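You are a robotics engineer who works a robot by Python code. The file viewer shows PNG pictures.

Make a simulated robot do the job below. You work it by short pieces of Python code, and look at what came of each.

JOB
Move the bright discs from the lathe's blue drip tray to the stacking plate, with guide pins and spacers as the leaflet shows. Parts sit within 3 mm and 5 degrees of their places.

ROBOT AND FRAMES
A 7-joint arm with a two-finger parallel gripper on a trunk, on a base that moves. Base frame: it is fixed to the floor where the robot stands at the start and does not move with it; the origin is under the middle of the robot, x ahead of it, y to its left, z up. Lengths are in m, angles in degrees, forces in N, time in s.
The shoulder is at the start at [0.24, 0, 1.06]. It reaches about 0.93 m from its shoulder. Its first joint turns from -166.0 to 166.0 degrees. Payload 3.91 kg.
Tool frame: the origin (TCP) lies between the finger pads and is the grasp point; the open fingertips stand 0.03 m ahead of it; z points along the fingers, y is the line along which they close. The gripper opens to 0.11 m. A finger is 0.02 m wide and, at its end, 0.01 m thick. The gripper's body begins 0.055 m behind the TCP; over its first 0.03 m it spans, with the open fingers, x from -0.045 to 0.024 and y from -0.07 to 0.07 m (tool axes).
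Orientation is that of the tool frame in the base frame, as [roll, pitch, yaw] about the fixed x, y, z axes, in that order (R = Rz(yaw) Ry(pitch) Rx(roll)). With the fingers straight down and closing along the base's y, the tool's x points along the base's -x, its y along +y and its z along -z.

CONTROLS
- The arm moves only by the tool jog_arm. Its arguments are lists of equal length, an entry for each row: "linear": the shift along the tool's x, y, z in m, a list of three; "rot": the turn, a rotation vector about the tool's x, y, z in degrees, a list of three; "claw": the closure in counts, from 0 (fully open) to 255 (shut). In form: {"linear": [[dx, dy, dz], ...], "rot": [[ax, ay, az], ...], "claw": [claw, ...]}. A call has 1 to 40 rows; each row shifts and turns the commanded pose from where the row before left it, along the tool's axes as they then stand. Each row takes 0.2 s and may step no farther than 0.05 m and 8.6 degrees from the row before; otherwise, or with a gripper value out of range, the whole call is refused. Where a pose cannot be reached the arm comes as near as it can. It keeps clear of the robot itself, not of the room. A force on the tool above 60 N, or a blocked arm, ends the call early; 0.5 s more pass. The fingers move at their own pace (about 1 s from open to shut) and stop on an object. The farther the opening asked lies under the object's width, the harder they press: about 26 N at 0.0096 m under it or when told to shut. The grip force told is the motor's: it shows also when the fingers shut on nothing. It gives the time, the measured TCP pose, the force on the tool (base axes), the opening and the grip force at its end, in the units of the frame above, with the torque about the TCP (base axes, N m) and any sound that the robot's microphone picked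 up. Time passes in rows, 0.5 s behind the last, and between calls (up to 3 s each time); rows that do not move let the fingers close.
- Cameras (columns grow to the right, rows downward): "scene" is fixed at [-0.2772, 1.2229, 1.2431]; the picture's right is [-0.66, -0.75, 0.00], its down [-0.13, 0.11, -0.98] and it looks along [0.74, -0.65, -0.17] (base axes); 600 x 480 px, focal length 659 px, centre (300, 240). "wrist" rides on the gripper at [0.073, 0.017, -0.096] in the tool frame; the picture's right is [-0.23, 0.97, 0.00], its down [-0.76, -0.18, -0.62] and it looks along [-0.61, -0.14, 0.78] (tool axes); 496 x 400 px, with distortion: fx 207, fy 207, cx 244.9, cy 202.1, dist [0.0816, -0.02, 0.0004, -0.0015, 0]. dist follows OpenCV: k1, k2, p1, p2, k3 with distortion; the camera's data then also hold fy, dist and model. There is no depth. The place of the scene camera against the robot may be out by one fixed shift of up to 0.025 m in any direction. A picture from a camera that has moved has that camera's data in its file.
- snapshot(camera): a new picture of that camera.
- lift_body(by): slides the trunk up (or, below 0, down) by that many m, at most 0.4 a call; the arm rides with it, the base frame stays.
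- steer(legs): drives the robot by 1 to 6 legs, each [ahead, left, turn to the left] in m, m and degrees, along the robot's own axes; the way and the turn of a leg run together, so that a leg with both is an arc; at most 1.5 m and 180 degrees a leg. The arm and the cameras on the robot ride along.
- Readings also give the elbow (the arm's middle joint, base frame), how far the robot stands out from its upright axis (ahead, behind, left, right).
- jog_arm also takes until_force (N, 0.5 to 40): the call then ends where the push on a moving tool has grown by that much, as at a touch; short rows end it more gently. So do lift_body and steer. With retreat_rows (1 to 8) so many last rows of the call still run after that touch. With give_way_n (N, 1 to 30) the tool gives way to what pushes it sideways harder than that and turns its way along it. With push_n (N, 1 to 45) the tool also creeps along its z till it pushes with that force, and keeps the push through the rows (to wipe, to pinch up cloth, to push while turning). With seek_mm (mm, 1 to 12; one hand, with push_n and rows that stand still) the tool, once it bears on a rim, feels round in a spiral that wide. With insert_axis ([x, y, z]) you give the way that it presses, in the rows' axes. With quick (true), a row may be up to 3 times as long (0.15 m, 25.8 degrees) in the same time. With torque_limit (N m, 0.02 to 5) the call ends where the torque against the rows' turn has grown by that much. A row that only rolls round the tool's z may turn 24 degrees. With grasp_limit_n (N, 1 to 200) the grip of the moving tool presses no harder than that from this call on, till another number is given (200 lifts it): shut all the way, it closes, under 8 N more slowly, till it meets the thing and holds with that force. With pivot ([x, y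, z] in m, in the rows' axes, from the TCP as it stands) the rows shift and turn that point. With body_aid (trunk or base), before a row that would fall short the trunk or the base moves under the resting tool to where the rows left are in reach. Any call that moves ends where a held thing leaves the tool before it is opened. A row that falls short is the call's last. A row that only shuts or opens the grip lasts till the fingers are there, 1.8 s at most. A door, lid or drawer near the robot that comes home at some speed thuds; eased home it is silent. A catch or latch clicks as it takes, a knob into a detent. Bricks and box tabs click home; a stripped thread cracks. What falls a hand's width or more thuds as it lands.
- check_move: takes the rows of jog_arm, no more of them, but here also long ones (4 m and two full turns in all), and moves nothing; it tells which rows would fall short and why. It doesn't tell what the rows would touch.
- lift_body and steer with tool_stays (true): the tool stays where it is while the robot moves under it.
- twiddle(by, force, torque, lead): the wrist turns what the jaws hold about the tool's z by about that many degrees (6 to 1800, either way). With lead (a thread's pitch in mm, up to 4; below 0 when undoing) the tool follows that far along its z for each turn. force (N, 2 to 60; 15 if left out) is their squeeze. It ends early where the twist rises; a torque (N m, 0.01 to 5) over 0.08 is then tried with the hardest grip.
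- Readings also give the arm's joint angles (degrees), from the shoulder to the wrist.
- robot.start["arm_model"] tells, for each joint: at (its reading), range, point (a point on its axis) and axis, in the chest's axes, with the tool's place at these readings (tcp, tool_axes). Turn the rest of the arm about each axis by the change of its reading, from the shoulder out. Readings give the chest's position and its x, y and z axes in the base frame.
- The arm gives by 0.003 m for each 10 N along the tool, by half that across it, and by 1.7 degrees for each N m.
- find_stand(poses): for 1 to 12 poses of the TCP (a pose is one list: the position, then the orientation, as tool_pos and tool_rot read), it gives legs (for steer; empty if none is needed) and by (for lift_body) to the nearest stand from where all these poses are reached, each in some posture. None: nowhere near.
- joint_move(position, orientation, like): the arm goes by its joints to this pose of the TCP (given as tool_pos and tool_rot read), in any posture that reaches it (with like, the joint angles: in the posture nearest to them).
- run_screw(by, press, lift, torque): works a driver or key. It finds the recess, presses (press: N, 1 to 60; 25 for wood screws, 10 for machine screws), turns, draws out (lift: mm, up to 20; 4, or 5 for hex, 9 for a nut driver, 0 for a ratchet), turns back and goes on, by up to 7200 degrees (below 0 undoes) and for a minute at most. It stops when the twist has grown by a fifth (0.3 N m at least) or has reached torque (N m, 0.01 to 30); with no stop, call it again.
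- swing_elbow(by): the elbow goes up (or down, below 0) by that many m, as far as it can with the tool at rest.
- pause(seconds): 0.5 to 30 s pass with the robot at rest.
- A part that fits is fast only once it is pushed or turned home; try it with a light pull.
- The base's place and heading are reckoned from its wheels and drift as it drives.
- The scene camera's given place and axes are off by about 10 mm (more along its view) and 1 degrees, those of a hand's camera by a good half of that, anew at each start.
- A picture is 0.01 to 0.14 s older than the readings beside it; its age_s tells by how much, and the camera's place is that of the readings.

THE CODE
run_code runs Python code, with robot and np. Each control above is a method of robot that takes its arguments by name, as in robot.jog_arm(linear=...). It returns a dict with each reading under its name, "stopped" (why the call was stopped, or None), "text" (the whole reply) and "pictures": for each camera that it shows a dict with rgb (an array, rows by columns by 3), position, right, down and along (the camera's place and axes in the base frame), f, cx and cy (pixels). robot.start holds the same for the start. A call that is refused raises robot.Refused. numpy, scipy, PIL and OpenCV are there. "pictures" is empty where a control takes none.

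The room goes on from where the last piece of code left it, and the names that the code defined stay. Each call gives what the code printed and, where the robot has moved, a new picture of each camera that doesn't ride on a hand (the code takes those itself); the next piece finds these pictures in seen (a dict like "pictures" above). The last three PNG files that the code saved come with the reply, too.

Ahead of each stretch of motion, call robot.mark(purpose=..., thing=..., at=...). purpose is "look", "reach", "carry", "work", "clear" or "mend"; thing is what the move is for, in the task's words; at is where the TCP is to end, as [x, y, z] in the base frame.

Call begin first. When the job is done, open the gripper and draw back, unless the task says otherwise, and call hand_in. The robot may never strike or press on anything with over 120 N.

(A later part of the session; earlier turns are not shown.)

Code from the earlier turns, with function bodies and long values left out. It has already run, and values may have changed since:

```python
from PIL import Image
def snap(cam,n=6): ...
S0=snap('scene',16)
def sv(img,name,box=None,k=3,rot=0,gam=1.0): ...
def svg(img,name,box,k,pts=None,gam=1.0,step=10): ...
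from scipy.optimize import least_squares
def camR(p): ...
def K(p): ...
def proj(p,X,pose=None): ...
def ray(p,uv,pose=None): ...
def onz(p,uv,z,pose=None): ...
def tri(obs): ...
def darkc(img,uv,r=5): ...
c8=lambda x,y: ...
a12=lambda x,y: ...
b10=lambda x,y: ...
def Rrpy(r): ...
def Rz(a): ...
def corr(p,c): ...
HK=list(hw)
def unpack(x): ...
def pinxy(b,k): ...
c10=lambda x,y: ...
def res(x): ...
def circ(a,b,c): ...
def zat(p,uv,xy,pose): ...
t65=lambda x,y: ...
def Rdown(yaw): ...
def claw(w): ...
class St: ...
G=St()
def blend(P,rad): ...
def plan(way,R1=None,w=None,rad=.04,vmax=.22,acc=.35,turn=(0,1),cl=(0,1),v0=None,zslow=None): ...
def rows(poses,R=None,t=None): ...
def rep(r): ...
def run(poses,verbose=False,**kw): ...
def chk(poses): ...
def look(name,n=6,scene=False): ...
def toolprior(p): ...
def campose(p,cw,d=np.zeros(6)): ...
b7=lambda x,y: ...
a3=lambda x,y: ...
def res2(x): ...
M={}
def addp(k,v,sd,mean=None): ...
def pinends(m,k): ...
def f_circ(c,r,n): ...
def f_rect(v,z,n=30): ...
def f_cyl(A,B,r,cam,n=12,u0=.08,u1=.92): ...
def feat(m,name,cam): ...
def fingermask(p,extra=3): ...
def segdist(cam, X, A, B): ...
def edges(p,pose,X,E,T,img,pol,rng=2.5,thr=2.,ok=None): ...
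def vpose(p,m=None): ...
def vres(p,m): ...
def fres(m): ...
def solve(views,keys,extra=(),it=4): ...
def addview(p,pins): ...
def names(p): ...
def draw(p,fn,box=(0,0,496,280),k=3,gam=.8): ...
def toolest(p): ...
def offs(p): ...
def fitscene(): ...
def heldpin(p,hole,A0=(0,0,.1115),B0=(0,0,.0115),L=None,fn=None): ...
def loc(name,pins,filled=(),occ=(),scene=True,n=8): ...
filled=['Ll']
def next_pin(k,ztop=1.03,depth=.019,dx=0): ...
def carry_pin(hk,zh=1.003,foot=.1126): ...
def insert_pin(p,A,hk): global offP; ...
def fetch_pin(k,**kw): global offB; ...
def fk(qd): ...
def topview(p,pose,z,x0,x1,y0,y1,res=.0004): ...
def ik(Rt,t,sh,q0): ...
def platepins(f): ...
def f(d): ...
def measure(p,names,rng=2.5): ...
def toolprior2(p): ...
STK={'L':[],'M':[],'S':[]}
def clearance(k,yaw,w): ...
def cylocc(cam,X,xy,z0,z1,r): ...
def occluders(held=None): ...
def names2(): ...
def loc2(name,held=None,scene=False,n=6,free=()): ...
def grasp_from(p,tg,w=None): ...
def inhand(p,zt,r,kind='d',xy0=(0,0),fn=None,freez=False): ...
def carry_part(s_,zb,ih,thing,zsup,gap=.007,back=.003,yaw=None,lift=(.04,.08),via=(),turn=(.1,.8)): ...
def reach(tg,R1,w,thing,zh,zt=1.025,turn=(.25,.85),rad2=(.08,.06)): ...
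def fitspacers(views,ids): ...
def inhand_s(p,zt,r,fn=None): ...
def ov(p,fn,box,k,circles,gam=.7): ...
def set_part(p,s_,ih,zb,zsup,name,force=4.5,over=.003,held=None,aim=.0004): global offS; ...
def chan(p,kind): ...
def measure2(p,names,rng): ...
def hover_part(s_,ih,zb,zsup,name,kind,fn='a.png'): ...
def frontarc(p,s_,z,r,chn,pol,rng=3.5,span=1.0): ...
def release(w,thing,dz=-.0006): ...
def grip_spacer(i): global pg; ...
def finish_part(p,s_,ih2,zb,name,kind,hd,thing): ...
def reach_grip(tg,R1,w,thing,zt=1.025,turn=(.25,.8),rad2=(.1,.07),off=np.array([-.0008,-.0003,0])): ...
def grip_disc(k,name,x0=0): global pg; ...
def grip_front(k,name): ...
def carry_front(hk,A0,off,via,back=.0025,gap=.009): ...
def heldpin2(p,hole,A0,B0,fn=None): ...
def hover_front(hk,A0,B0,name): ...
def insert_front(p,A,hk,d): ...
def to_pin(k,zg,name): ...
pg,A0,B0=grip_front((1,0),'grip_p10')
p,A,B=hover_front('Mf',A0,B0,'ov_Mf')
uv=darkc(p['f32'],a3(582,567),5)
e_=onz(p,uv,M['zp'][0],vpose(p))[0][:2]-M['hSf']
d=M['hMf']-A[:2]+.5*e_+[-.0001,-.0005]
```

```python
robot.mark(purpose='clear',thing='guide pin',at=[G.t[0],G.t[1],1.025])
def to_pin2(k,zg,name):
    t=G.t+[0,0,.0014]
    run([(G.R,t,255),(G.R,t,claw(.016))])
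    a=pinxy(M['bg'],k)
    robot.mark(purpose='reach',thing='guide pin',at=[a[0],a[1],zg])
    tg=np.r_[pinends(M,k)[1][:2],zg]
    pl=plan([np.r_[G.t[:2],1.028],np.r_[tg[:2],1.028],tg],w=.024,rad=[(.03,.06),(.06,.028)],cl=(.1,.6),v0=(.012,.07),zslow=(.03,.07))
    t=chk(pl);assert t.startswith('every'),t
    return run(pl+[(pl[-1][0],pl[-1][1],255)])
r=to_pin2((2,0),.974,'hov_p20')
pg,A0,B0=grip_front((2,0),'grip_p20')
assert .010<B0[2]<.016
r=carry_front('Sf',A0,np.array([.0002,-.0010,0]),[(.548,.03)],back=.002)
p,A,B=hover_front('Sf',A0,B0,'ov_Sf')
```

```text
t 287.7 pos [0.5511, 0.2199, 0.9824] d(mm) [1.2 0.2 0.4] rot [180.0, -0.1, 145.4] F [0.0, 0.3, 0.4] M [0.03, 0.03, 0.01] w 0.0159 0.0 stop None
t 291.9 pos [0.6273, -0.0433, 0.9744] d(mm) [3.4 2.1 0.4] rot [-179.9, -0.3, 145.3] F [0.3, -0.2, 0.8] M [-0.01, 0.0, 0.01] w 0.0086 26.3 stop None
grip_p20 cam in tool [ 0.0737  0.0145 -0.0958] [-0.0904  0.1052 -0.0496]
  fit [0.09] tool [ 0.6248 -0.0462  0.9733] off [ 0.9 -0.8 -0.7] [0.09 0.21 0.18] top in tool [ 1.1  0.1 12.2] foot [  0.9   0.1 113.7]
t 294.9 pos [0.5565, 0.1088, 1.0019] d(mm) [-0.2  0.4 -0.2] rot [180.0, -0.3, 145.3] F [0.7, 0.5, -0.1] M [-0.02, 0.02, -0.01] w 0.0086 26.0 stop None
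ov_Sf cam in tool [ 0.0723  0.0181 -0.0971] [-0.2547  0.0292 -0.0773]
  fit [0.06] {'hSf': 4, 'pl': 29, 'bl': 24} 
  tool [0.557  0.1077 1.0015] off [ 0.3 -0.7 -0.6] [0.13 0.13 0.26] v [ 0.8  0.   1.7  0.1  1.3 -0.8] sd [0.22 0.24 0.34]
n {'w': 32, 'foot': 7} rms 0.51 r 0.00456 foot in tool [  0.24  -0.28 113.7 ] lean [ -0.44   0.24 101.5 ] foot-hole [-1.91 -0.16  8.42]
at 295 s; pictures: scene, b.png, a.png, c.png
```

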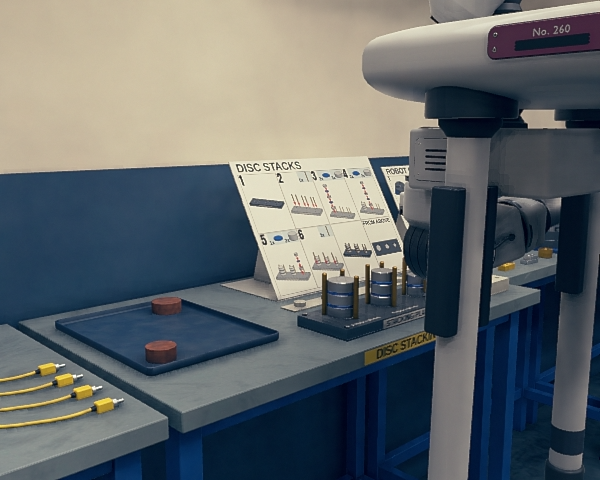

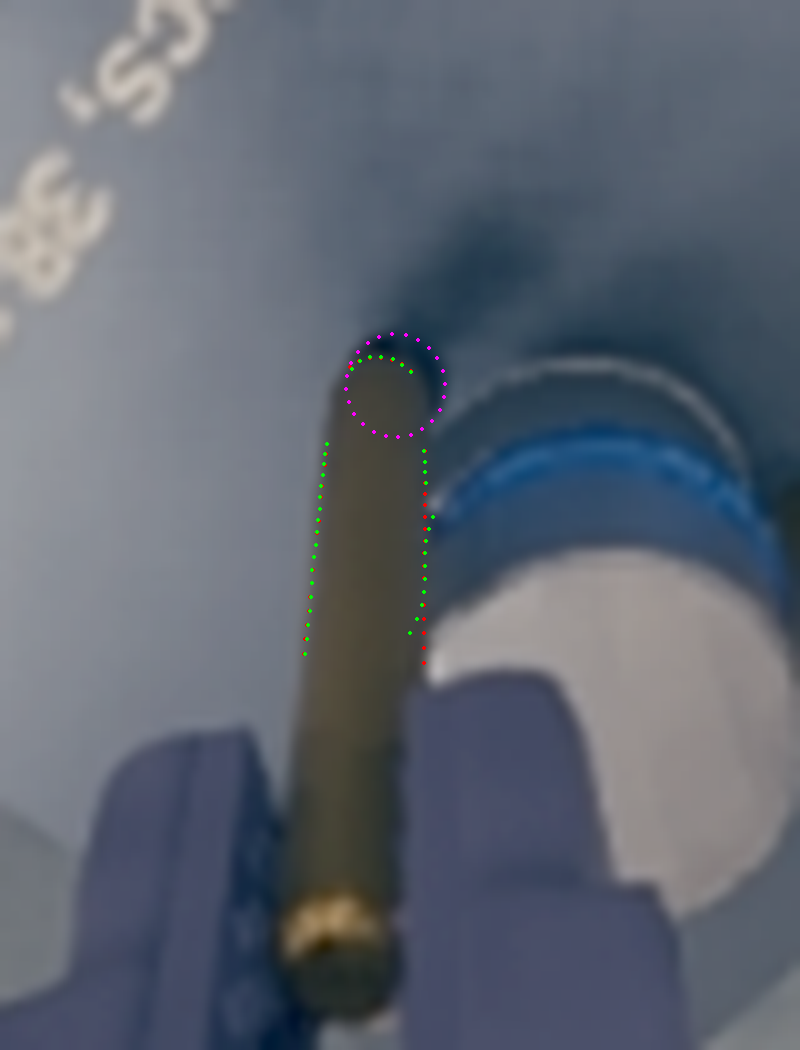

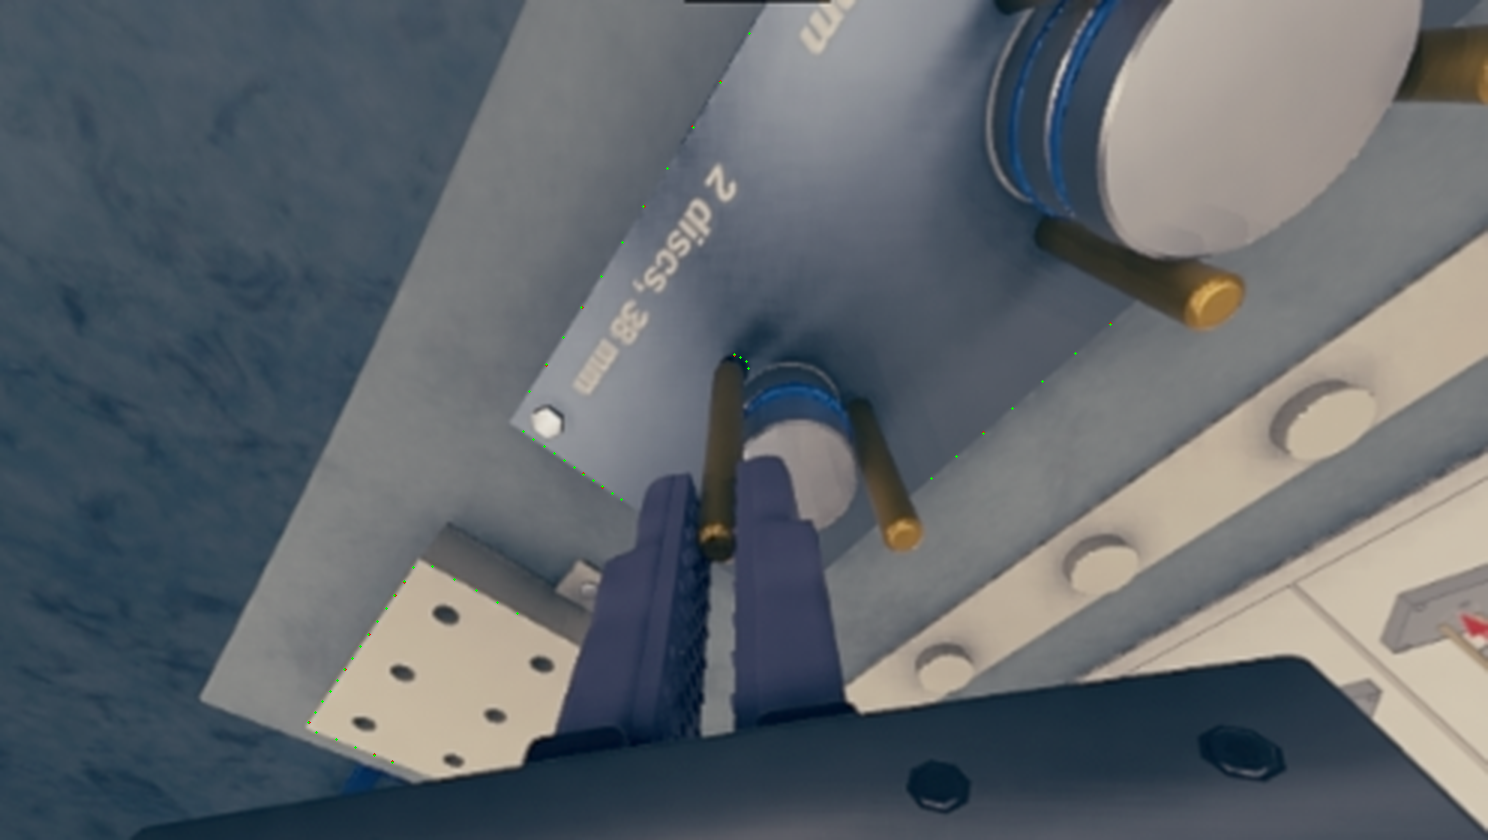

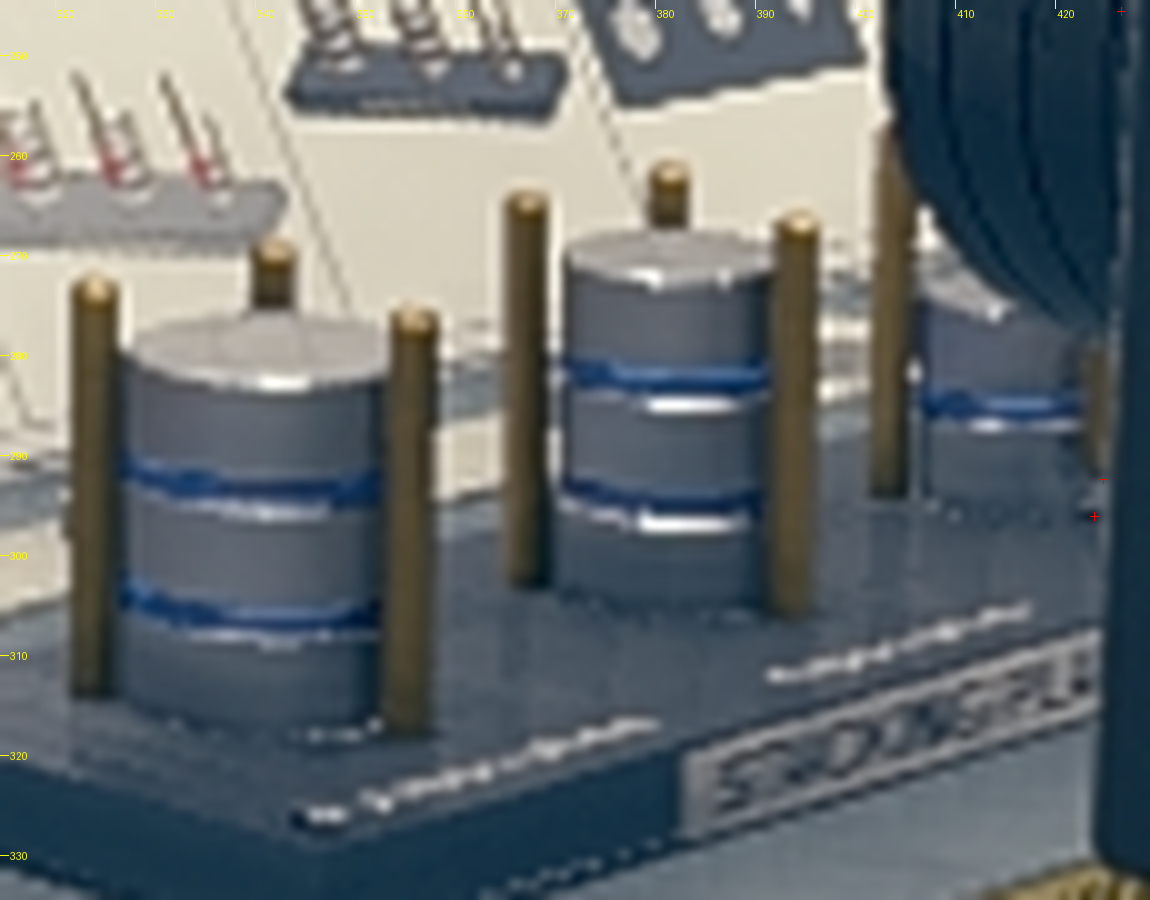

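```python
q,dep=insert_front(p,A,'Sf',[.0018,.0001])
```

```text
t 298.4 pos [0.5605, 0.1093, 0.9736] d(mm) [2.  0.8 1.9] rot [-179.9, -0.2, 145.3] F [0.1, -0.7, 0.6] M [0.0, 0.01, -0.03] w 0.0086 25.7 stop stopped in row 14: the force on the tool changed by as much as was asked; the commanded pose now lies on the row's line, as far along as the tool got
inSf cam in tool [ 0.0743  0.0166 -0.0964] [-0.0049  0.0453 -0.1175]
  fit [0.08] {'pl': 25, 'bl': 19} 
  tool [0.5592 0.1077 0.9734] off [ 0.7 -0.7  1.7] [0.04 0.2  0.25] v [ 0.1  0.1  1.  -0.4  0.8 -0.2] sd [0.2  0.42 0.37]
depth in hole (mm) 19.7
at 298 s; pictures: scene, c.png, b.png
```

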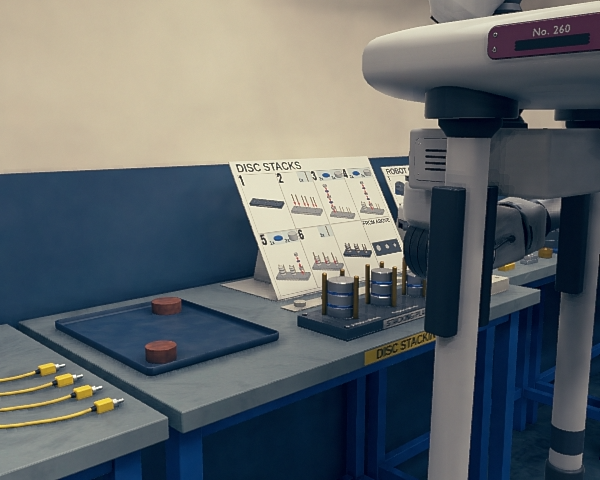

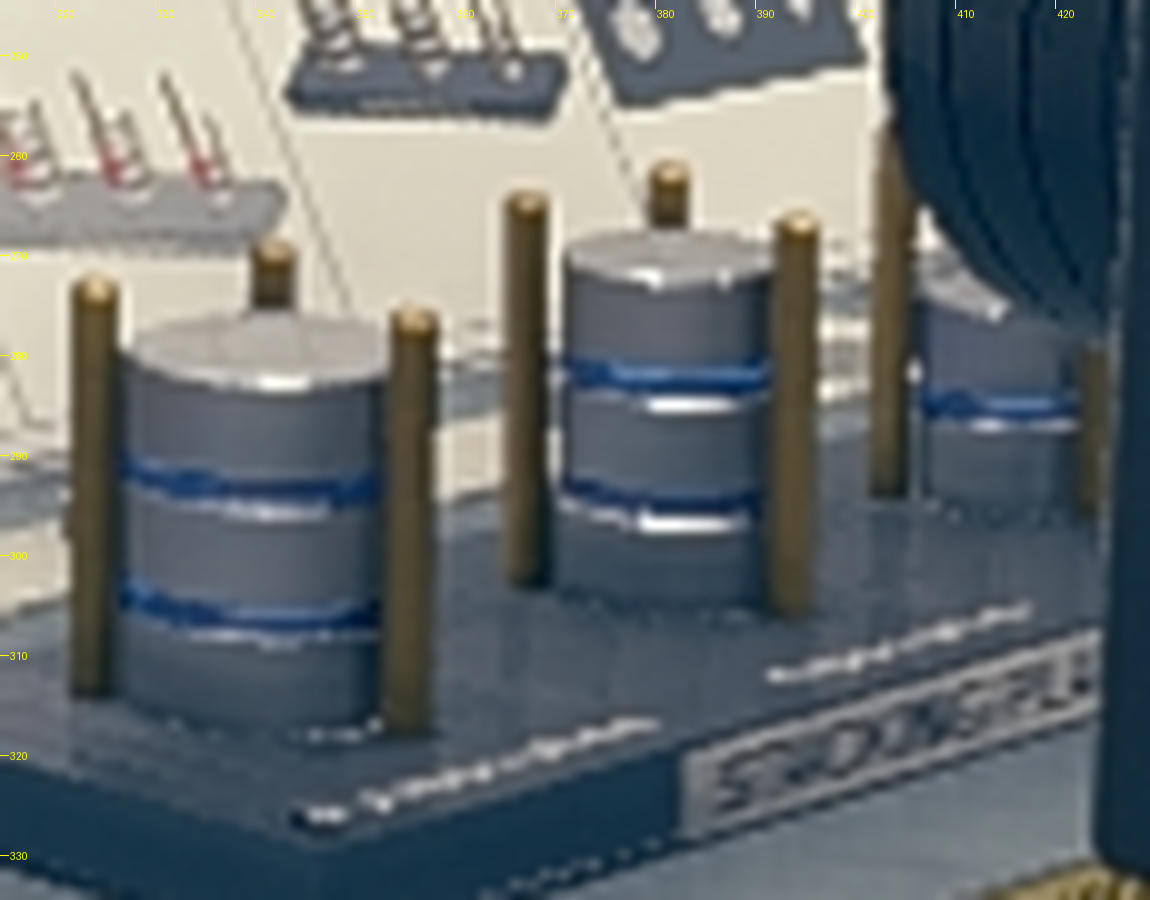

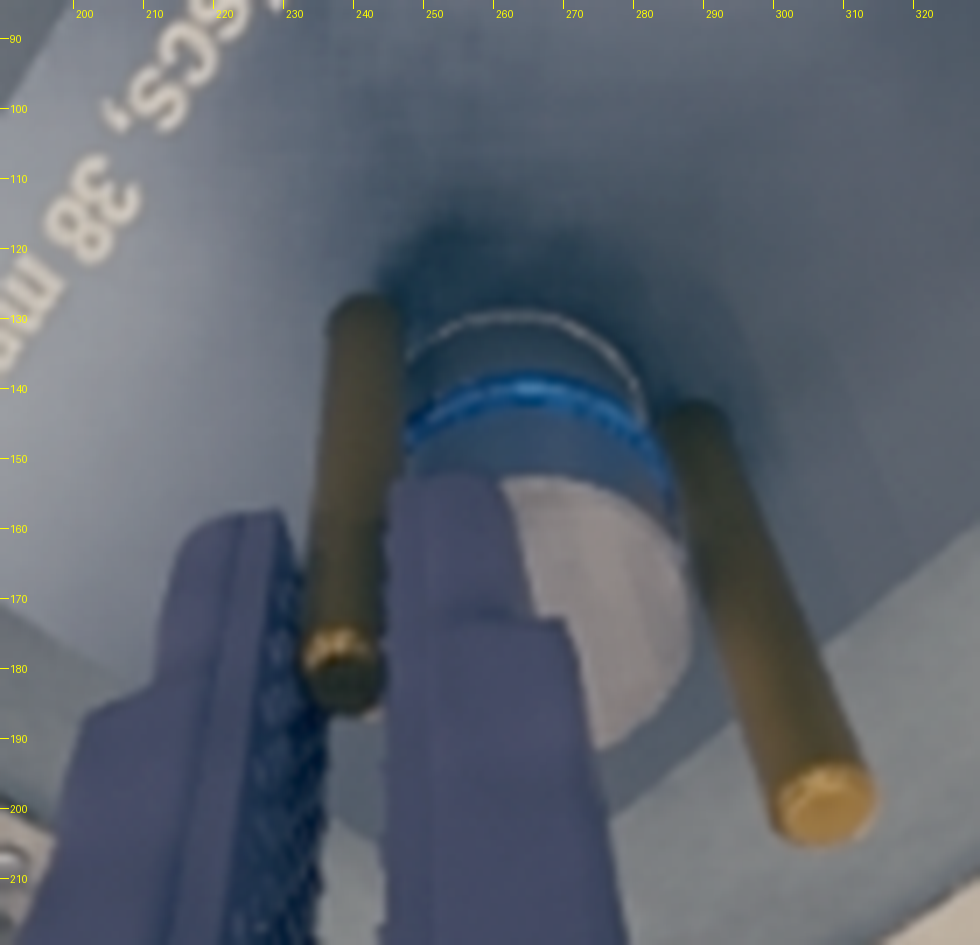

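```python
end=np.array([.585,.215,1.10])
robot.mark(purpose='clear',thing='guide pin',at=list(end))
run([(G.R,G.t,claw(.02))])
pl=plan([np.r_[G.t[:2],1.08],end],R1=Rdown(0),w=.11,rad=[(.07,.08)],turn=(.3,1),cl=(.22,.9),v0=(.015,.07))
t=chk(pl);print(t);assert t.startswith('every')
r=run(pl)
p=loc2('final',scene=True,n=12)
po=vpose(p);z=np.array([0,0,1.]);pp=dict(p);pp['mask']=fingermask(p,2)
for s_ in 'LMS':
    zt=STK[s_][-1]['top']-.0018;r0=STK[s_][0]['r'];x=np.r_[M['r'+s_][:2],zt]
    for rng in(3,1.5):
        X,E=f_circ(x,r0,60);ok=np.ones(60,bool)
        for k in 'flr': ok&=~cylocc(po[1],X,M['h'+s_+k],.87,.963,.0065)
        idx,uv,n=edges(pp,po,X,E,np.cross(z,E),chan(p,'lg'),-1,rng,5,ok)
        o=least_squares(lambda x:np.r_[((proj(p,f_circ(x,r0,60)[0][idx],po)-uv)*n).sum(1)/.4,(x[2]-zt)/.0003],x,x_scale=.001,loss='soft_l1');x=o.x
    print(s_,'top disc off centre (mm)',(1000*(x-np.r_[M['r'+s_][:2],zt])).round(1),len(idx))
svg(p['rgb'],'a.png',(90,20,430,190),4.5,gam=.75,pts=proj(p,np.array([np.r_[M['h'+k],.9611] for k in HK]),po))
svg(p['scene']['rgb'],'c.png',(300,245,440,340),9,gam=.8)
```

```text
t 299.1 pos [0.5605, 0.1094, 0.9736] d(mm) [ 2.   0.9 -0.4] rot [-179.9, -0.2, 145.3] F [0.0, -0.4, 0.2] M [-0.01, 0.0, 0.03] w 0.02 0.1 stop None
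every row is in reach
t 301.7 pos [0.5843, 0.2164, 1.0984] d(mm) [-0.7  1.4 -1.6] rot [-179.7, 0.0, -180.0] F [0.3, -0.4, -0.6] M [0.02, -0.04, 0.0] w 0.1099 0.0 stop None
final cam in tool [ 0.0731  0.0172 -0.0962] [ 0.0012  0.044  -0.1359]
  fit [0.12] {'pl': 66, 'bl': 41} 
  tool [0.5843 0.2141 1.0981] off [-0.7 -0.9 -1.9] [-0.26 -0.02 -0.11] v [ 0.5  0.  -0.2  0.2  0.  -0.1] sd [0.34 0.37 0.24]
L top disc off centre (mm) [ 0.8  0.2 -1.4] 50
M top disc off centre (mm) [ 1.7 -0.6 -0.1] 50
S top disc off centre (mm) [ 1.3 -1.2 -0.1] 40
at 302 s; pictures: scene, a.png, c.png
```

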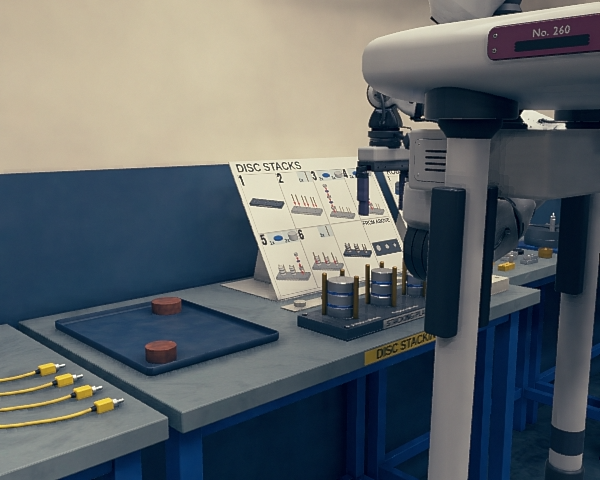

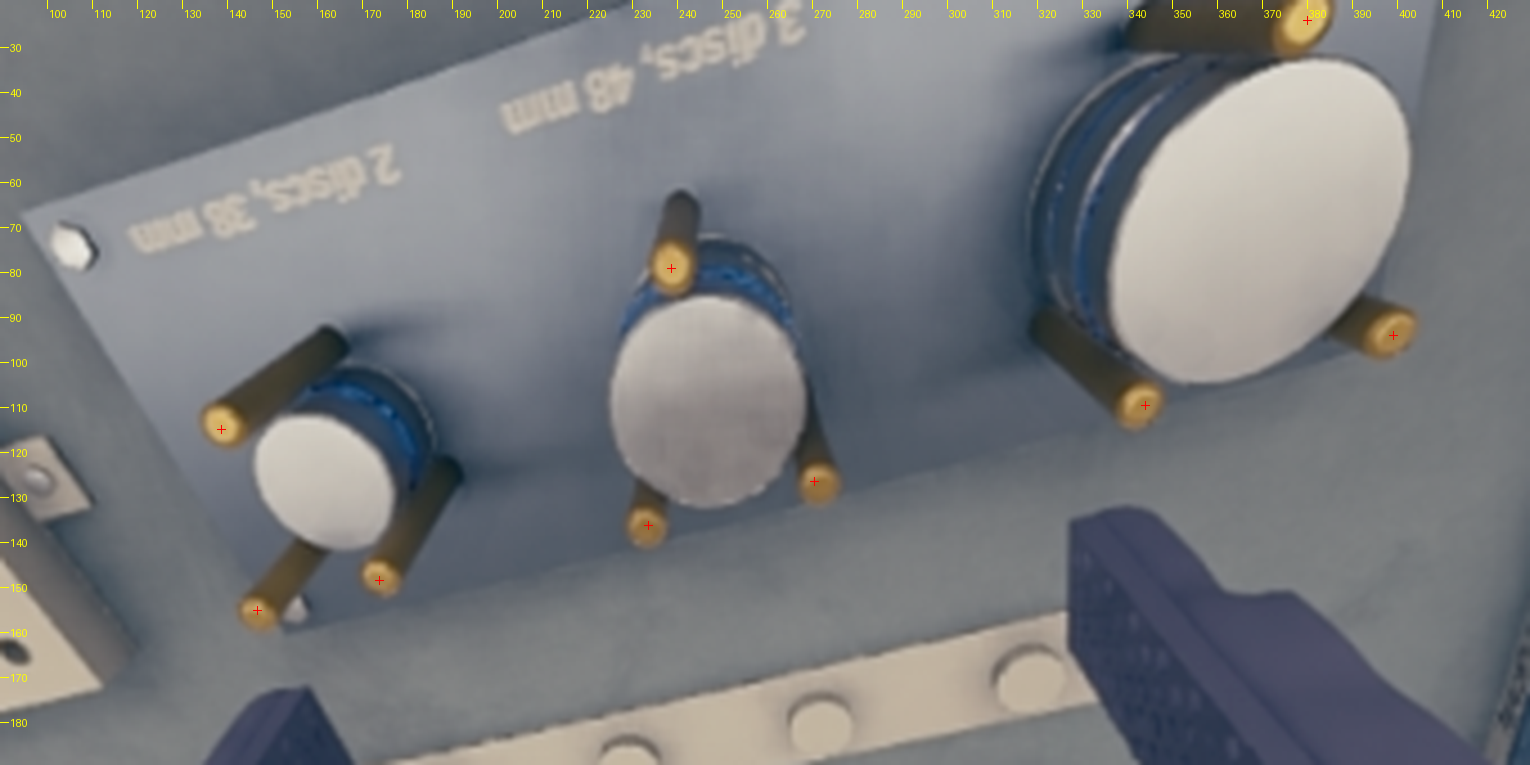

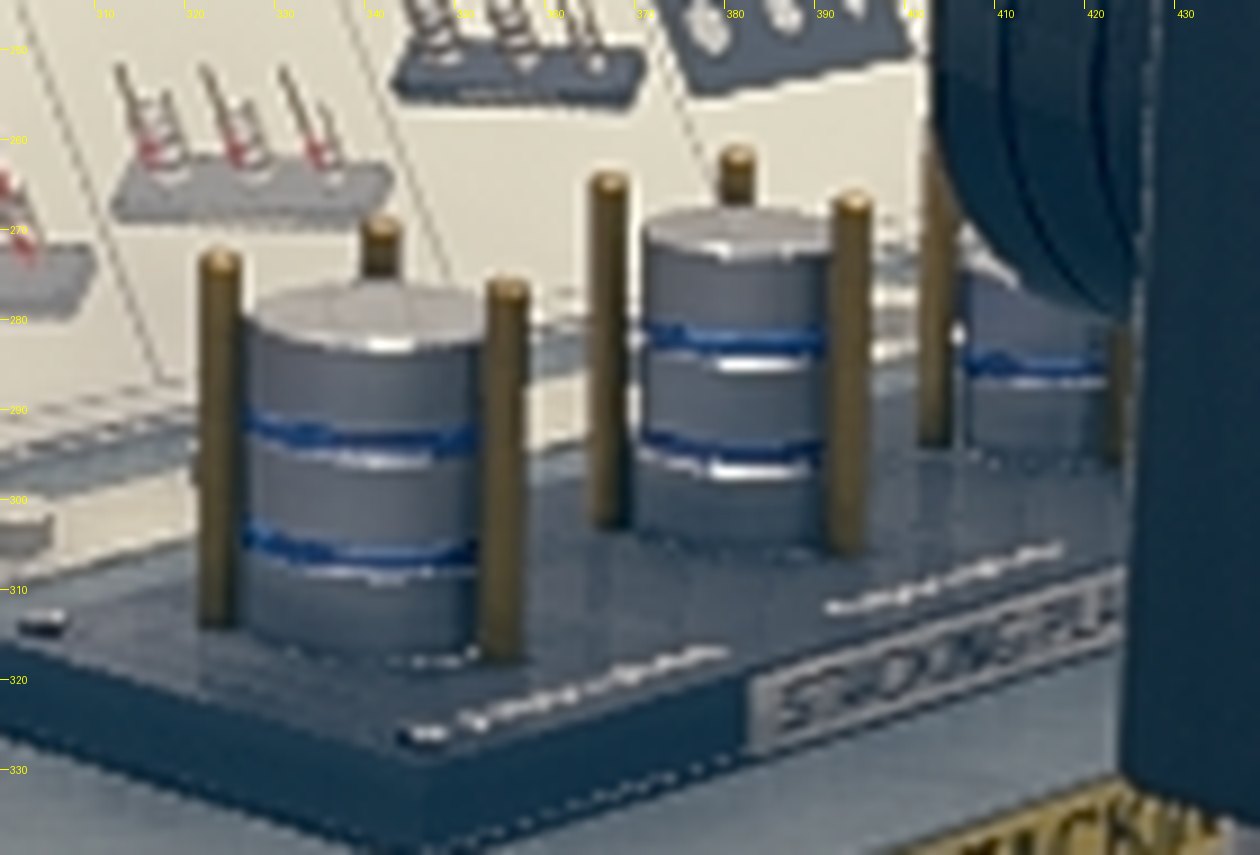

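```python
Sf=snap('scene',6);a=S0['f32'];b_=Sf['f32'];g=np.median((a/np.maximum(b_,1))[350:470,0:150],axis=(0,1))
d=np.clip(np.abs(a-b_*g).mean(2)*5,0,255).astype(np.uint8)
Image.fromarray(d).crop((0,140,600,480)).resize((1500,850)).save('a.png')
for k in HK:
    u=proj(p,np.r_[M['h'+k],.9611],po)[0];f=chan(p,'rb');x0,y0=u.round().astype(int);R=7
    Pp=f[y0-R:y0+R+1,x0-R:x0+R+1];w=np.clip(Pp-.72*Pp.max(),0,.1*Pp.max());yy,xx=np.mgrid[-R:R+1,-R:R+1]
    c=onz(p,(x0+(w*xx).sum()/w.sum(),y0+(w*yy).sum()/w.sum()),.9611,po)[0];print(k,(1000*(c[:2]-M['h'+k])).round(1))
```

```text
Lf [-0.4 -0.4]
Ll [-0.7 -0.5]
Lr [-0.9 -1.2]
Mf [-0.4  0.1]
Ml [0.2 0.9]
Mr [-0.3 -0.6]
Sf [-0.7  0.8]
Sl [-1.2  0.7]
Sr [ 0.6 -0.2]
at 302 s; pictures: a.png
```

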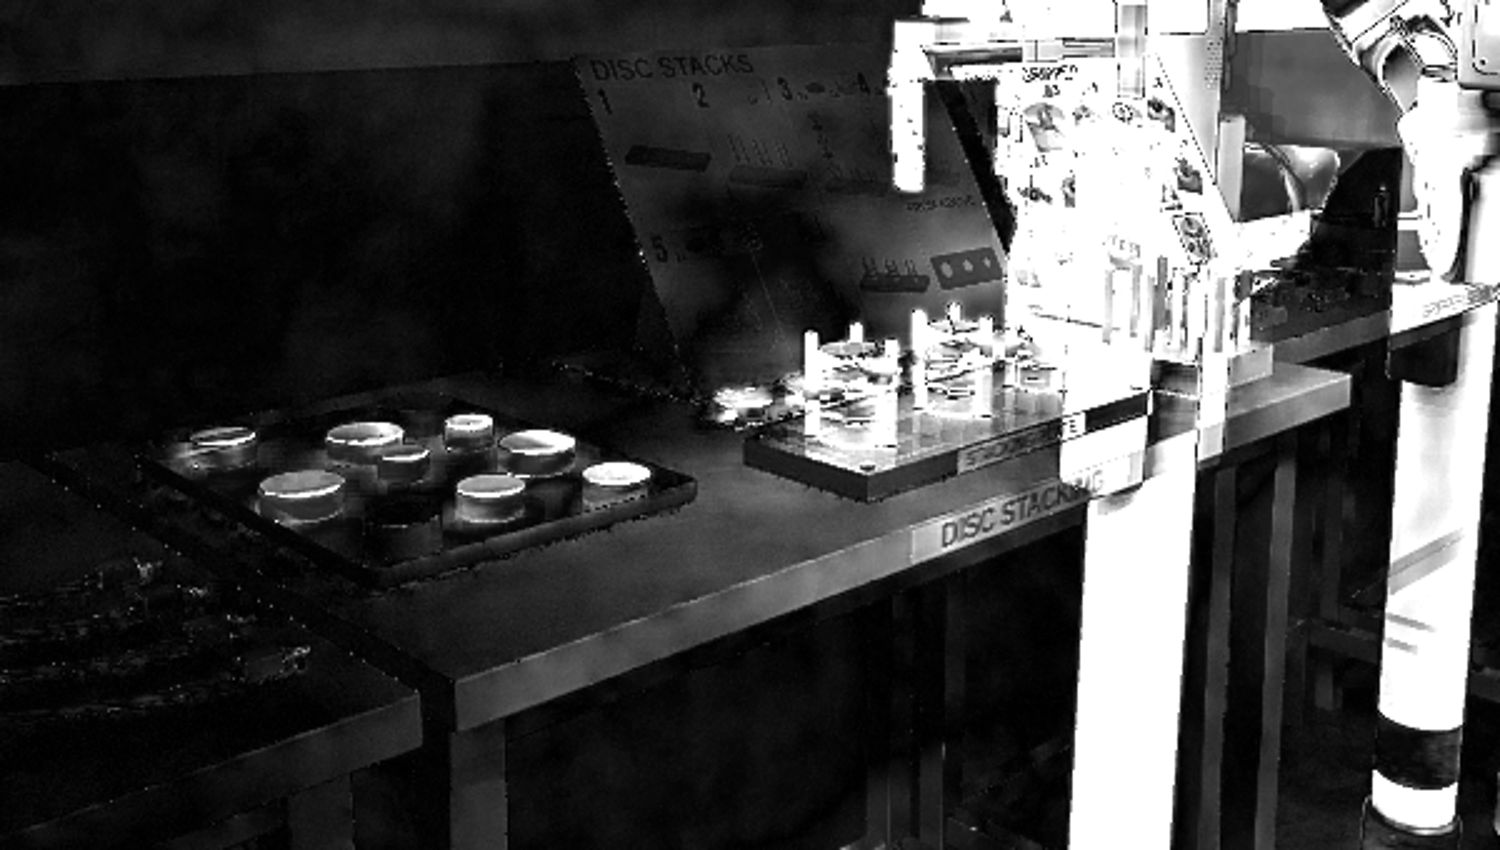

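Request:
hand_in()

```text
Handed in.
```

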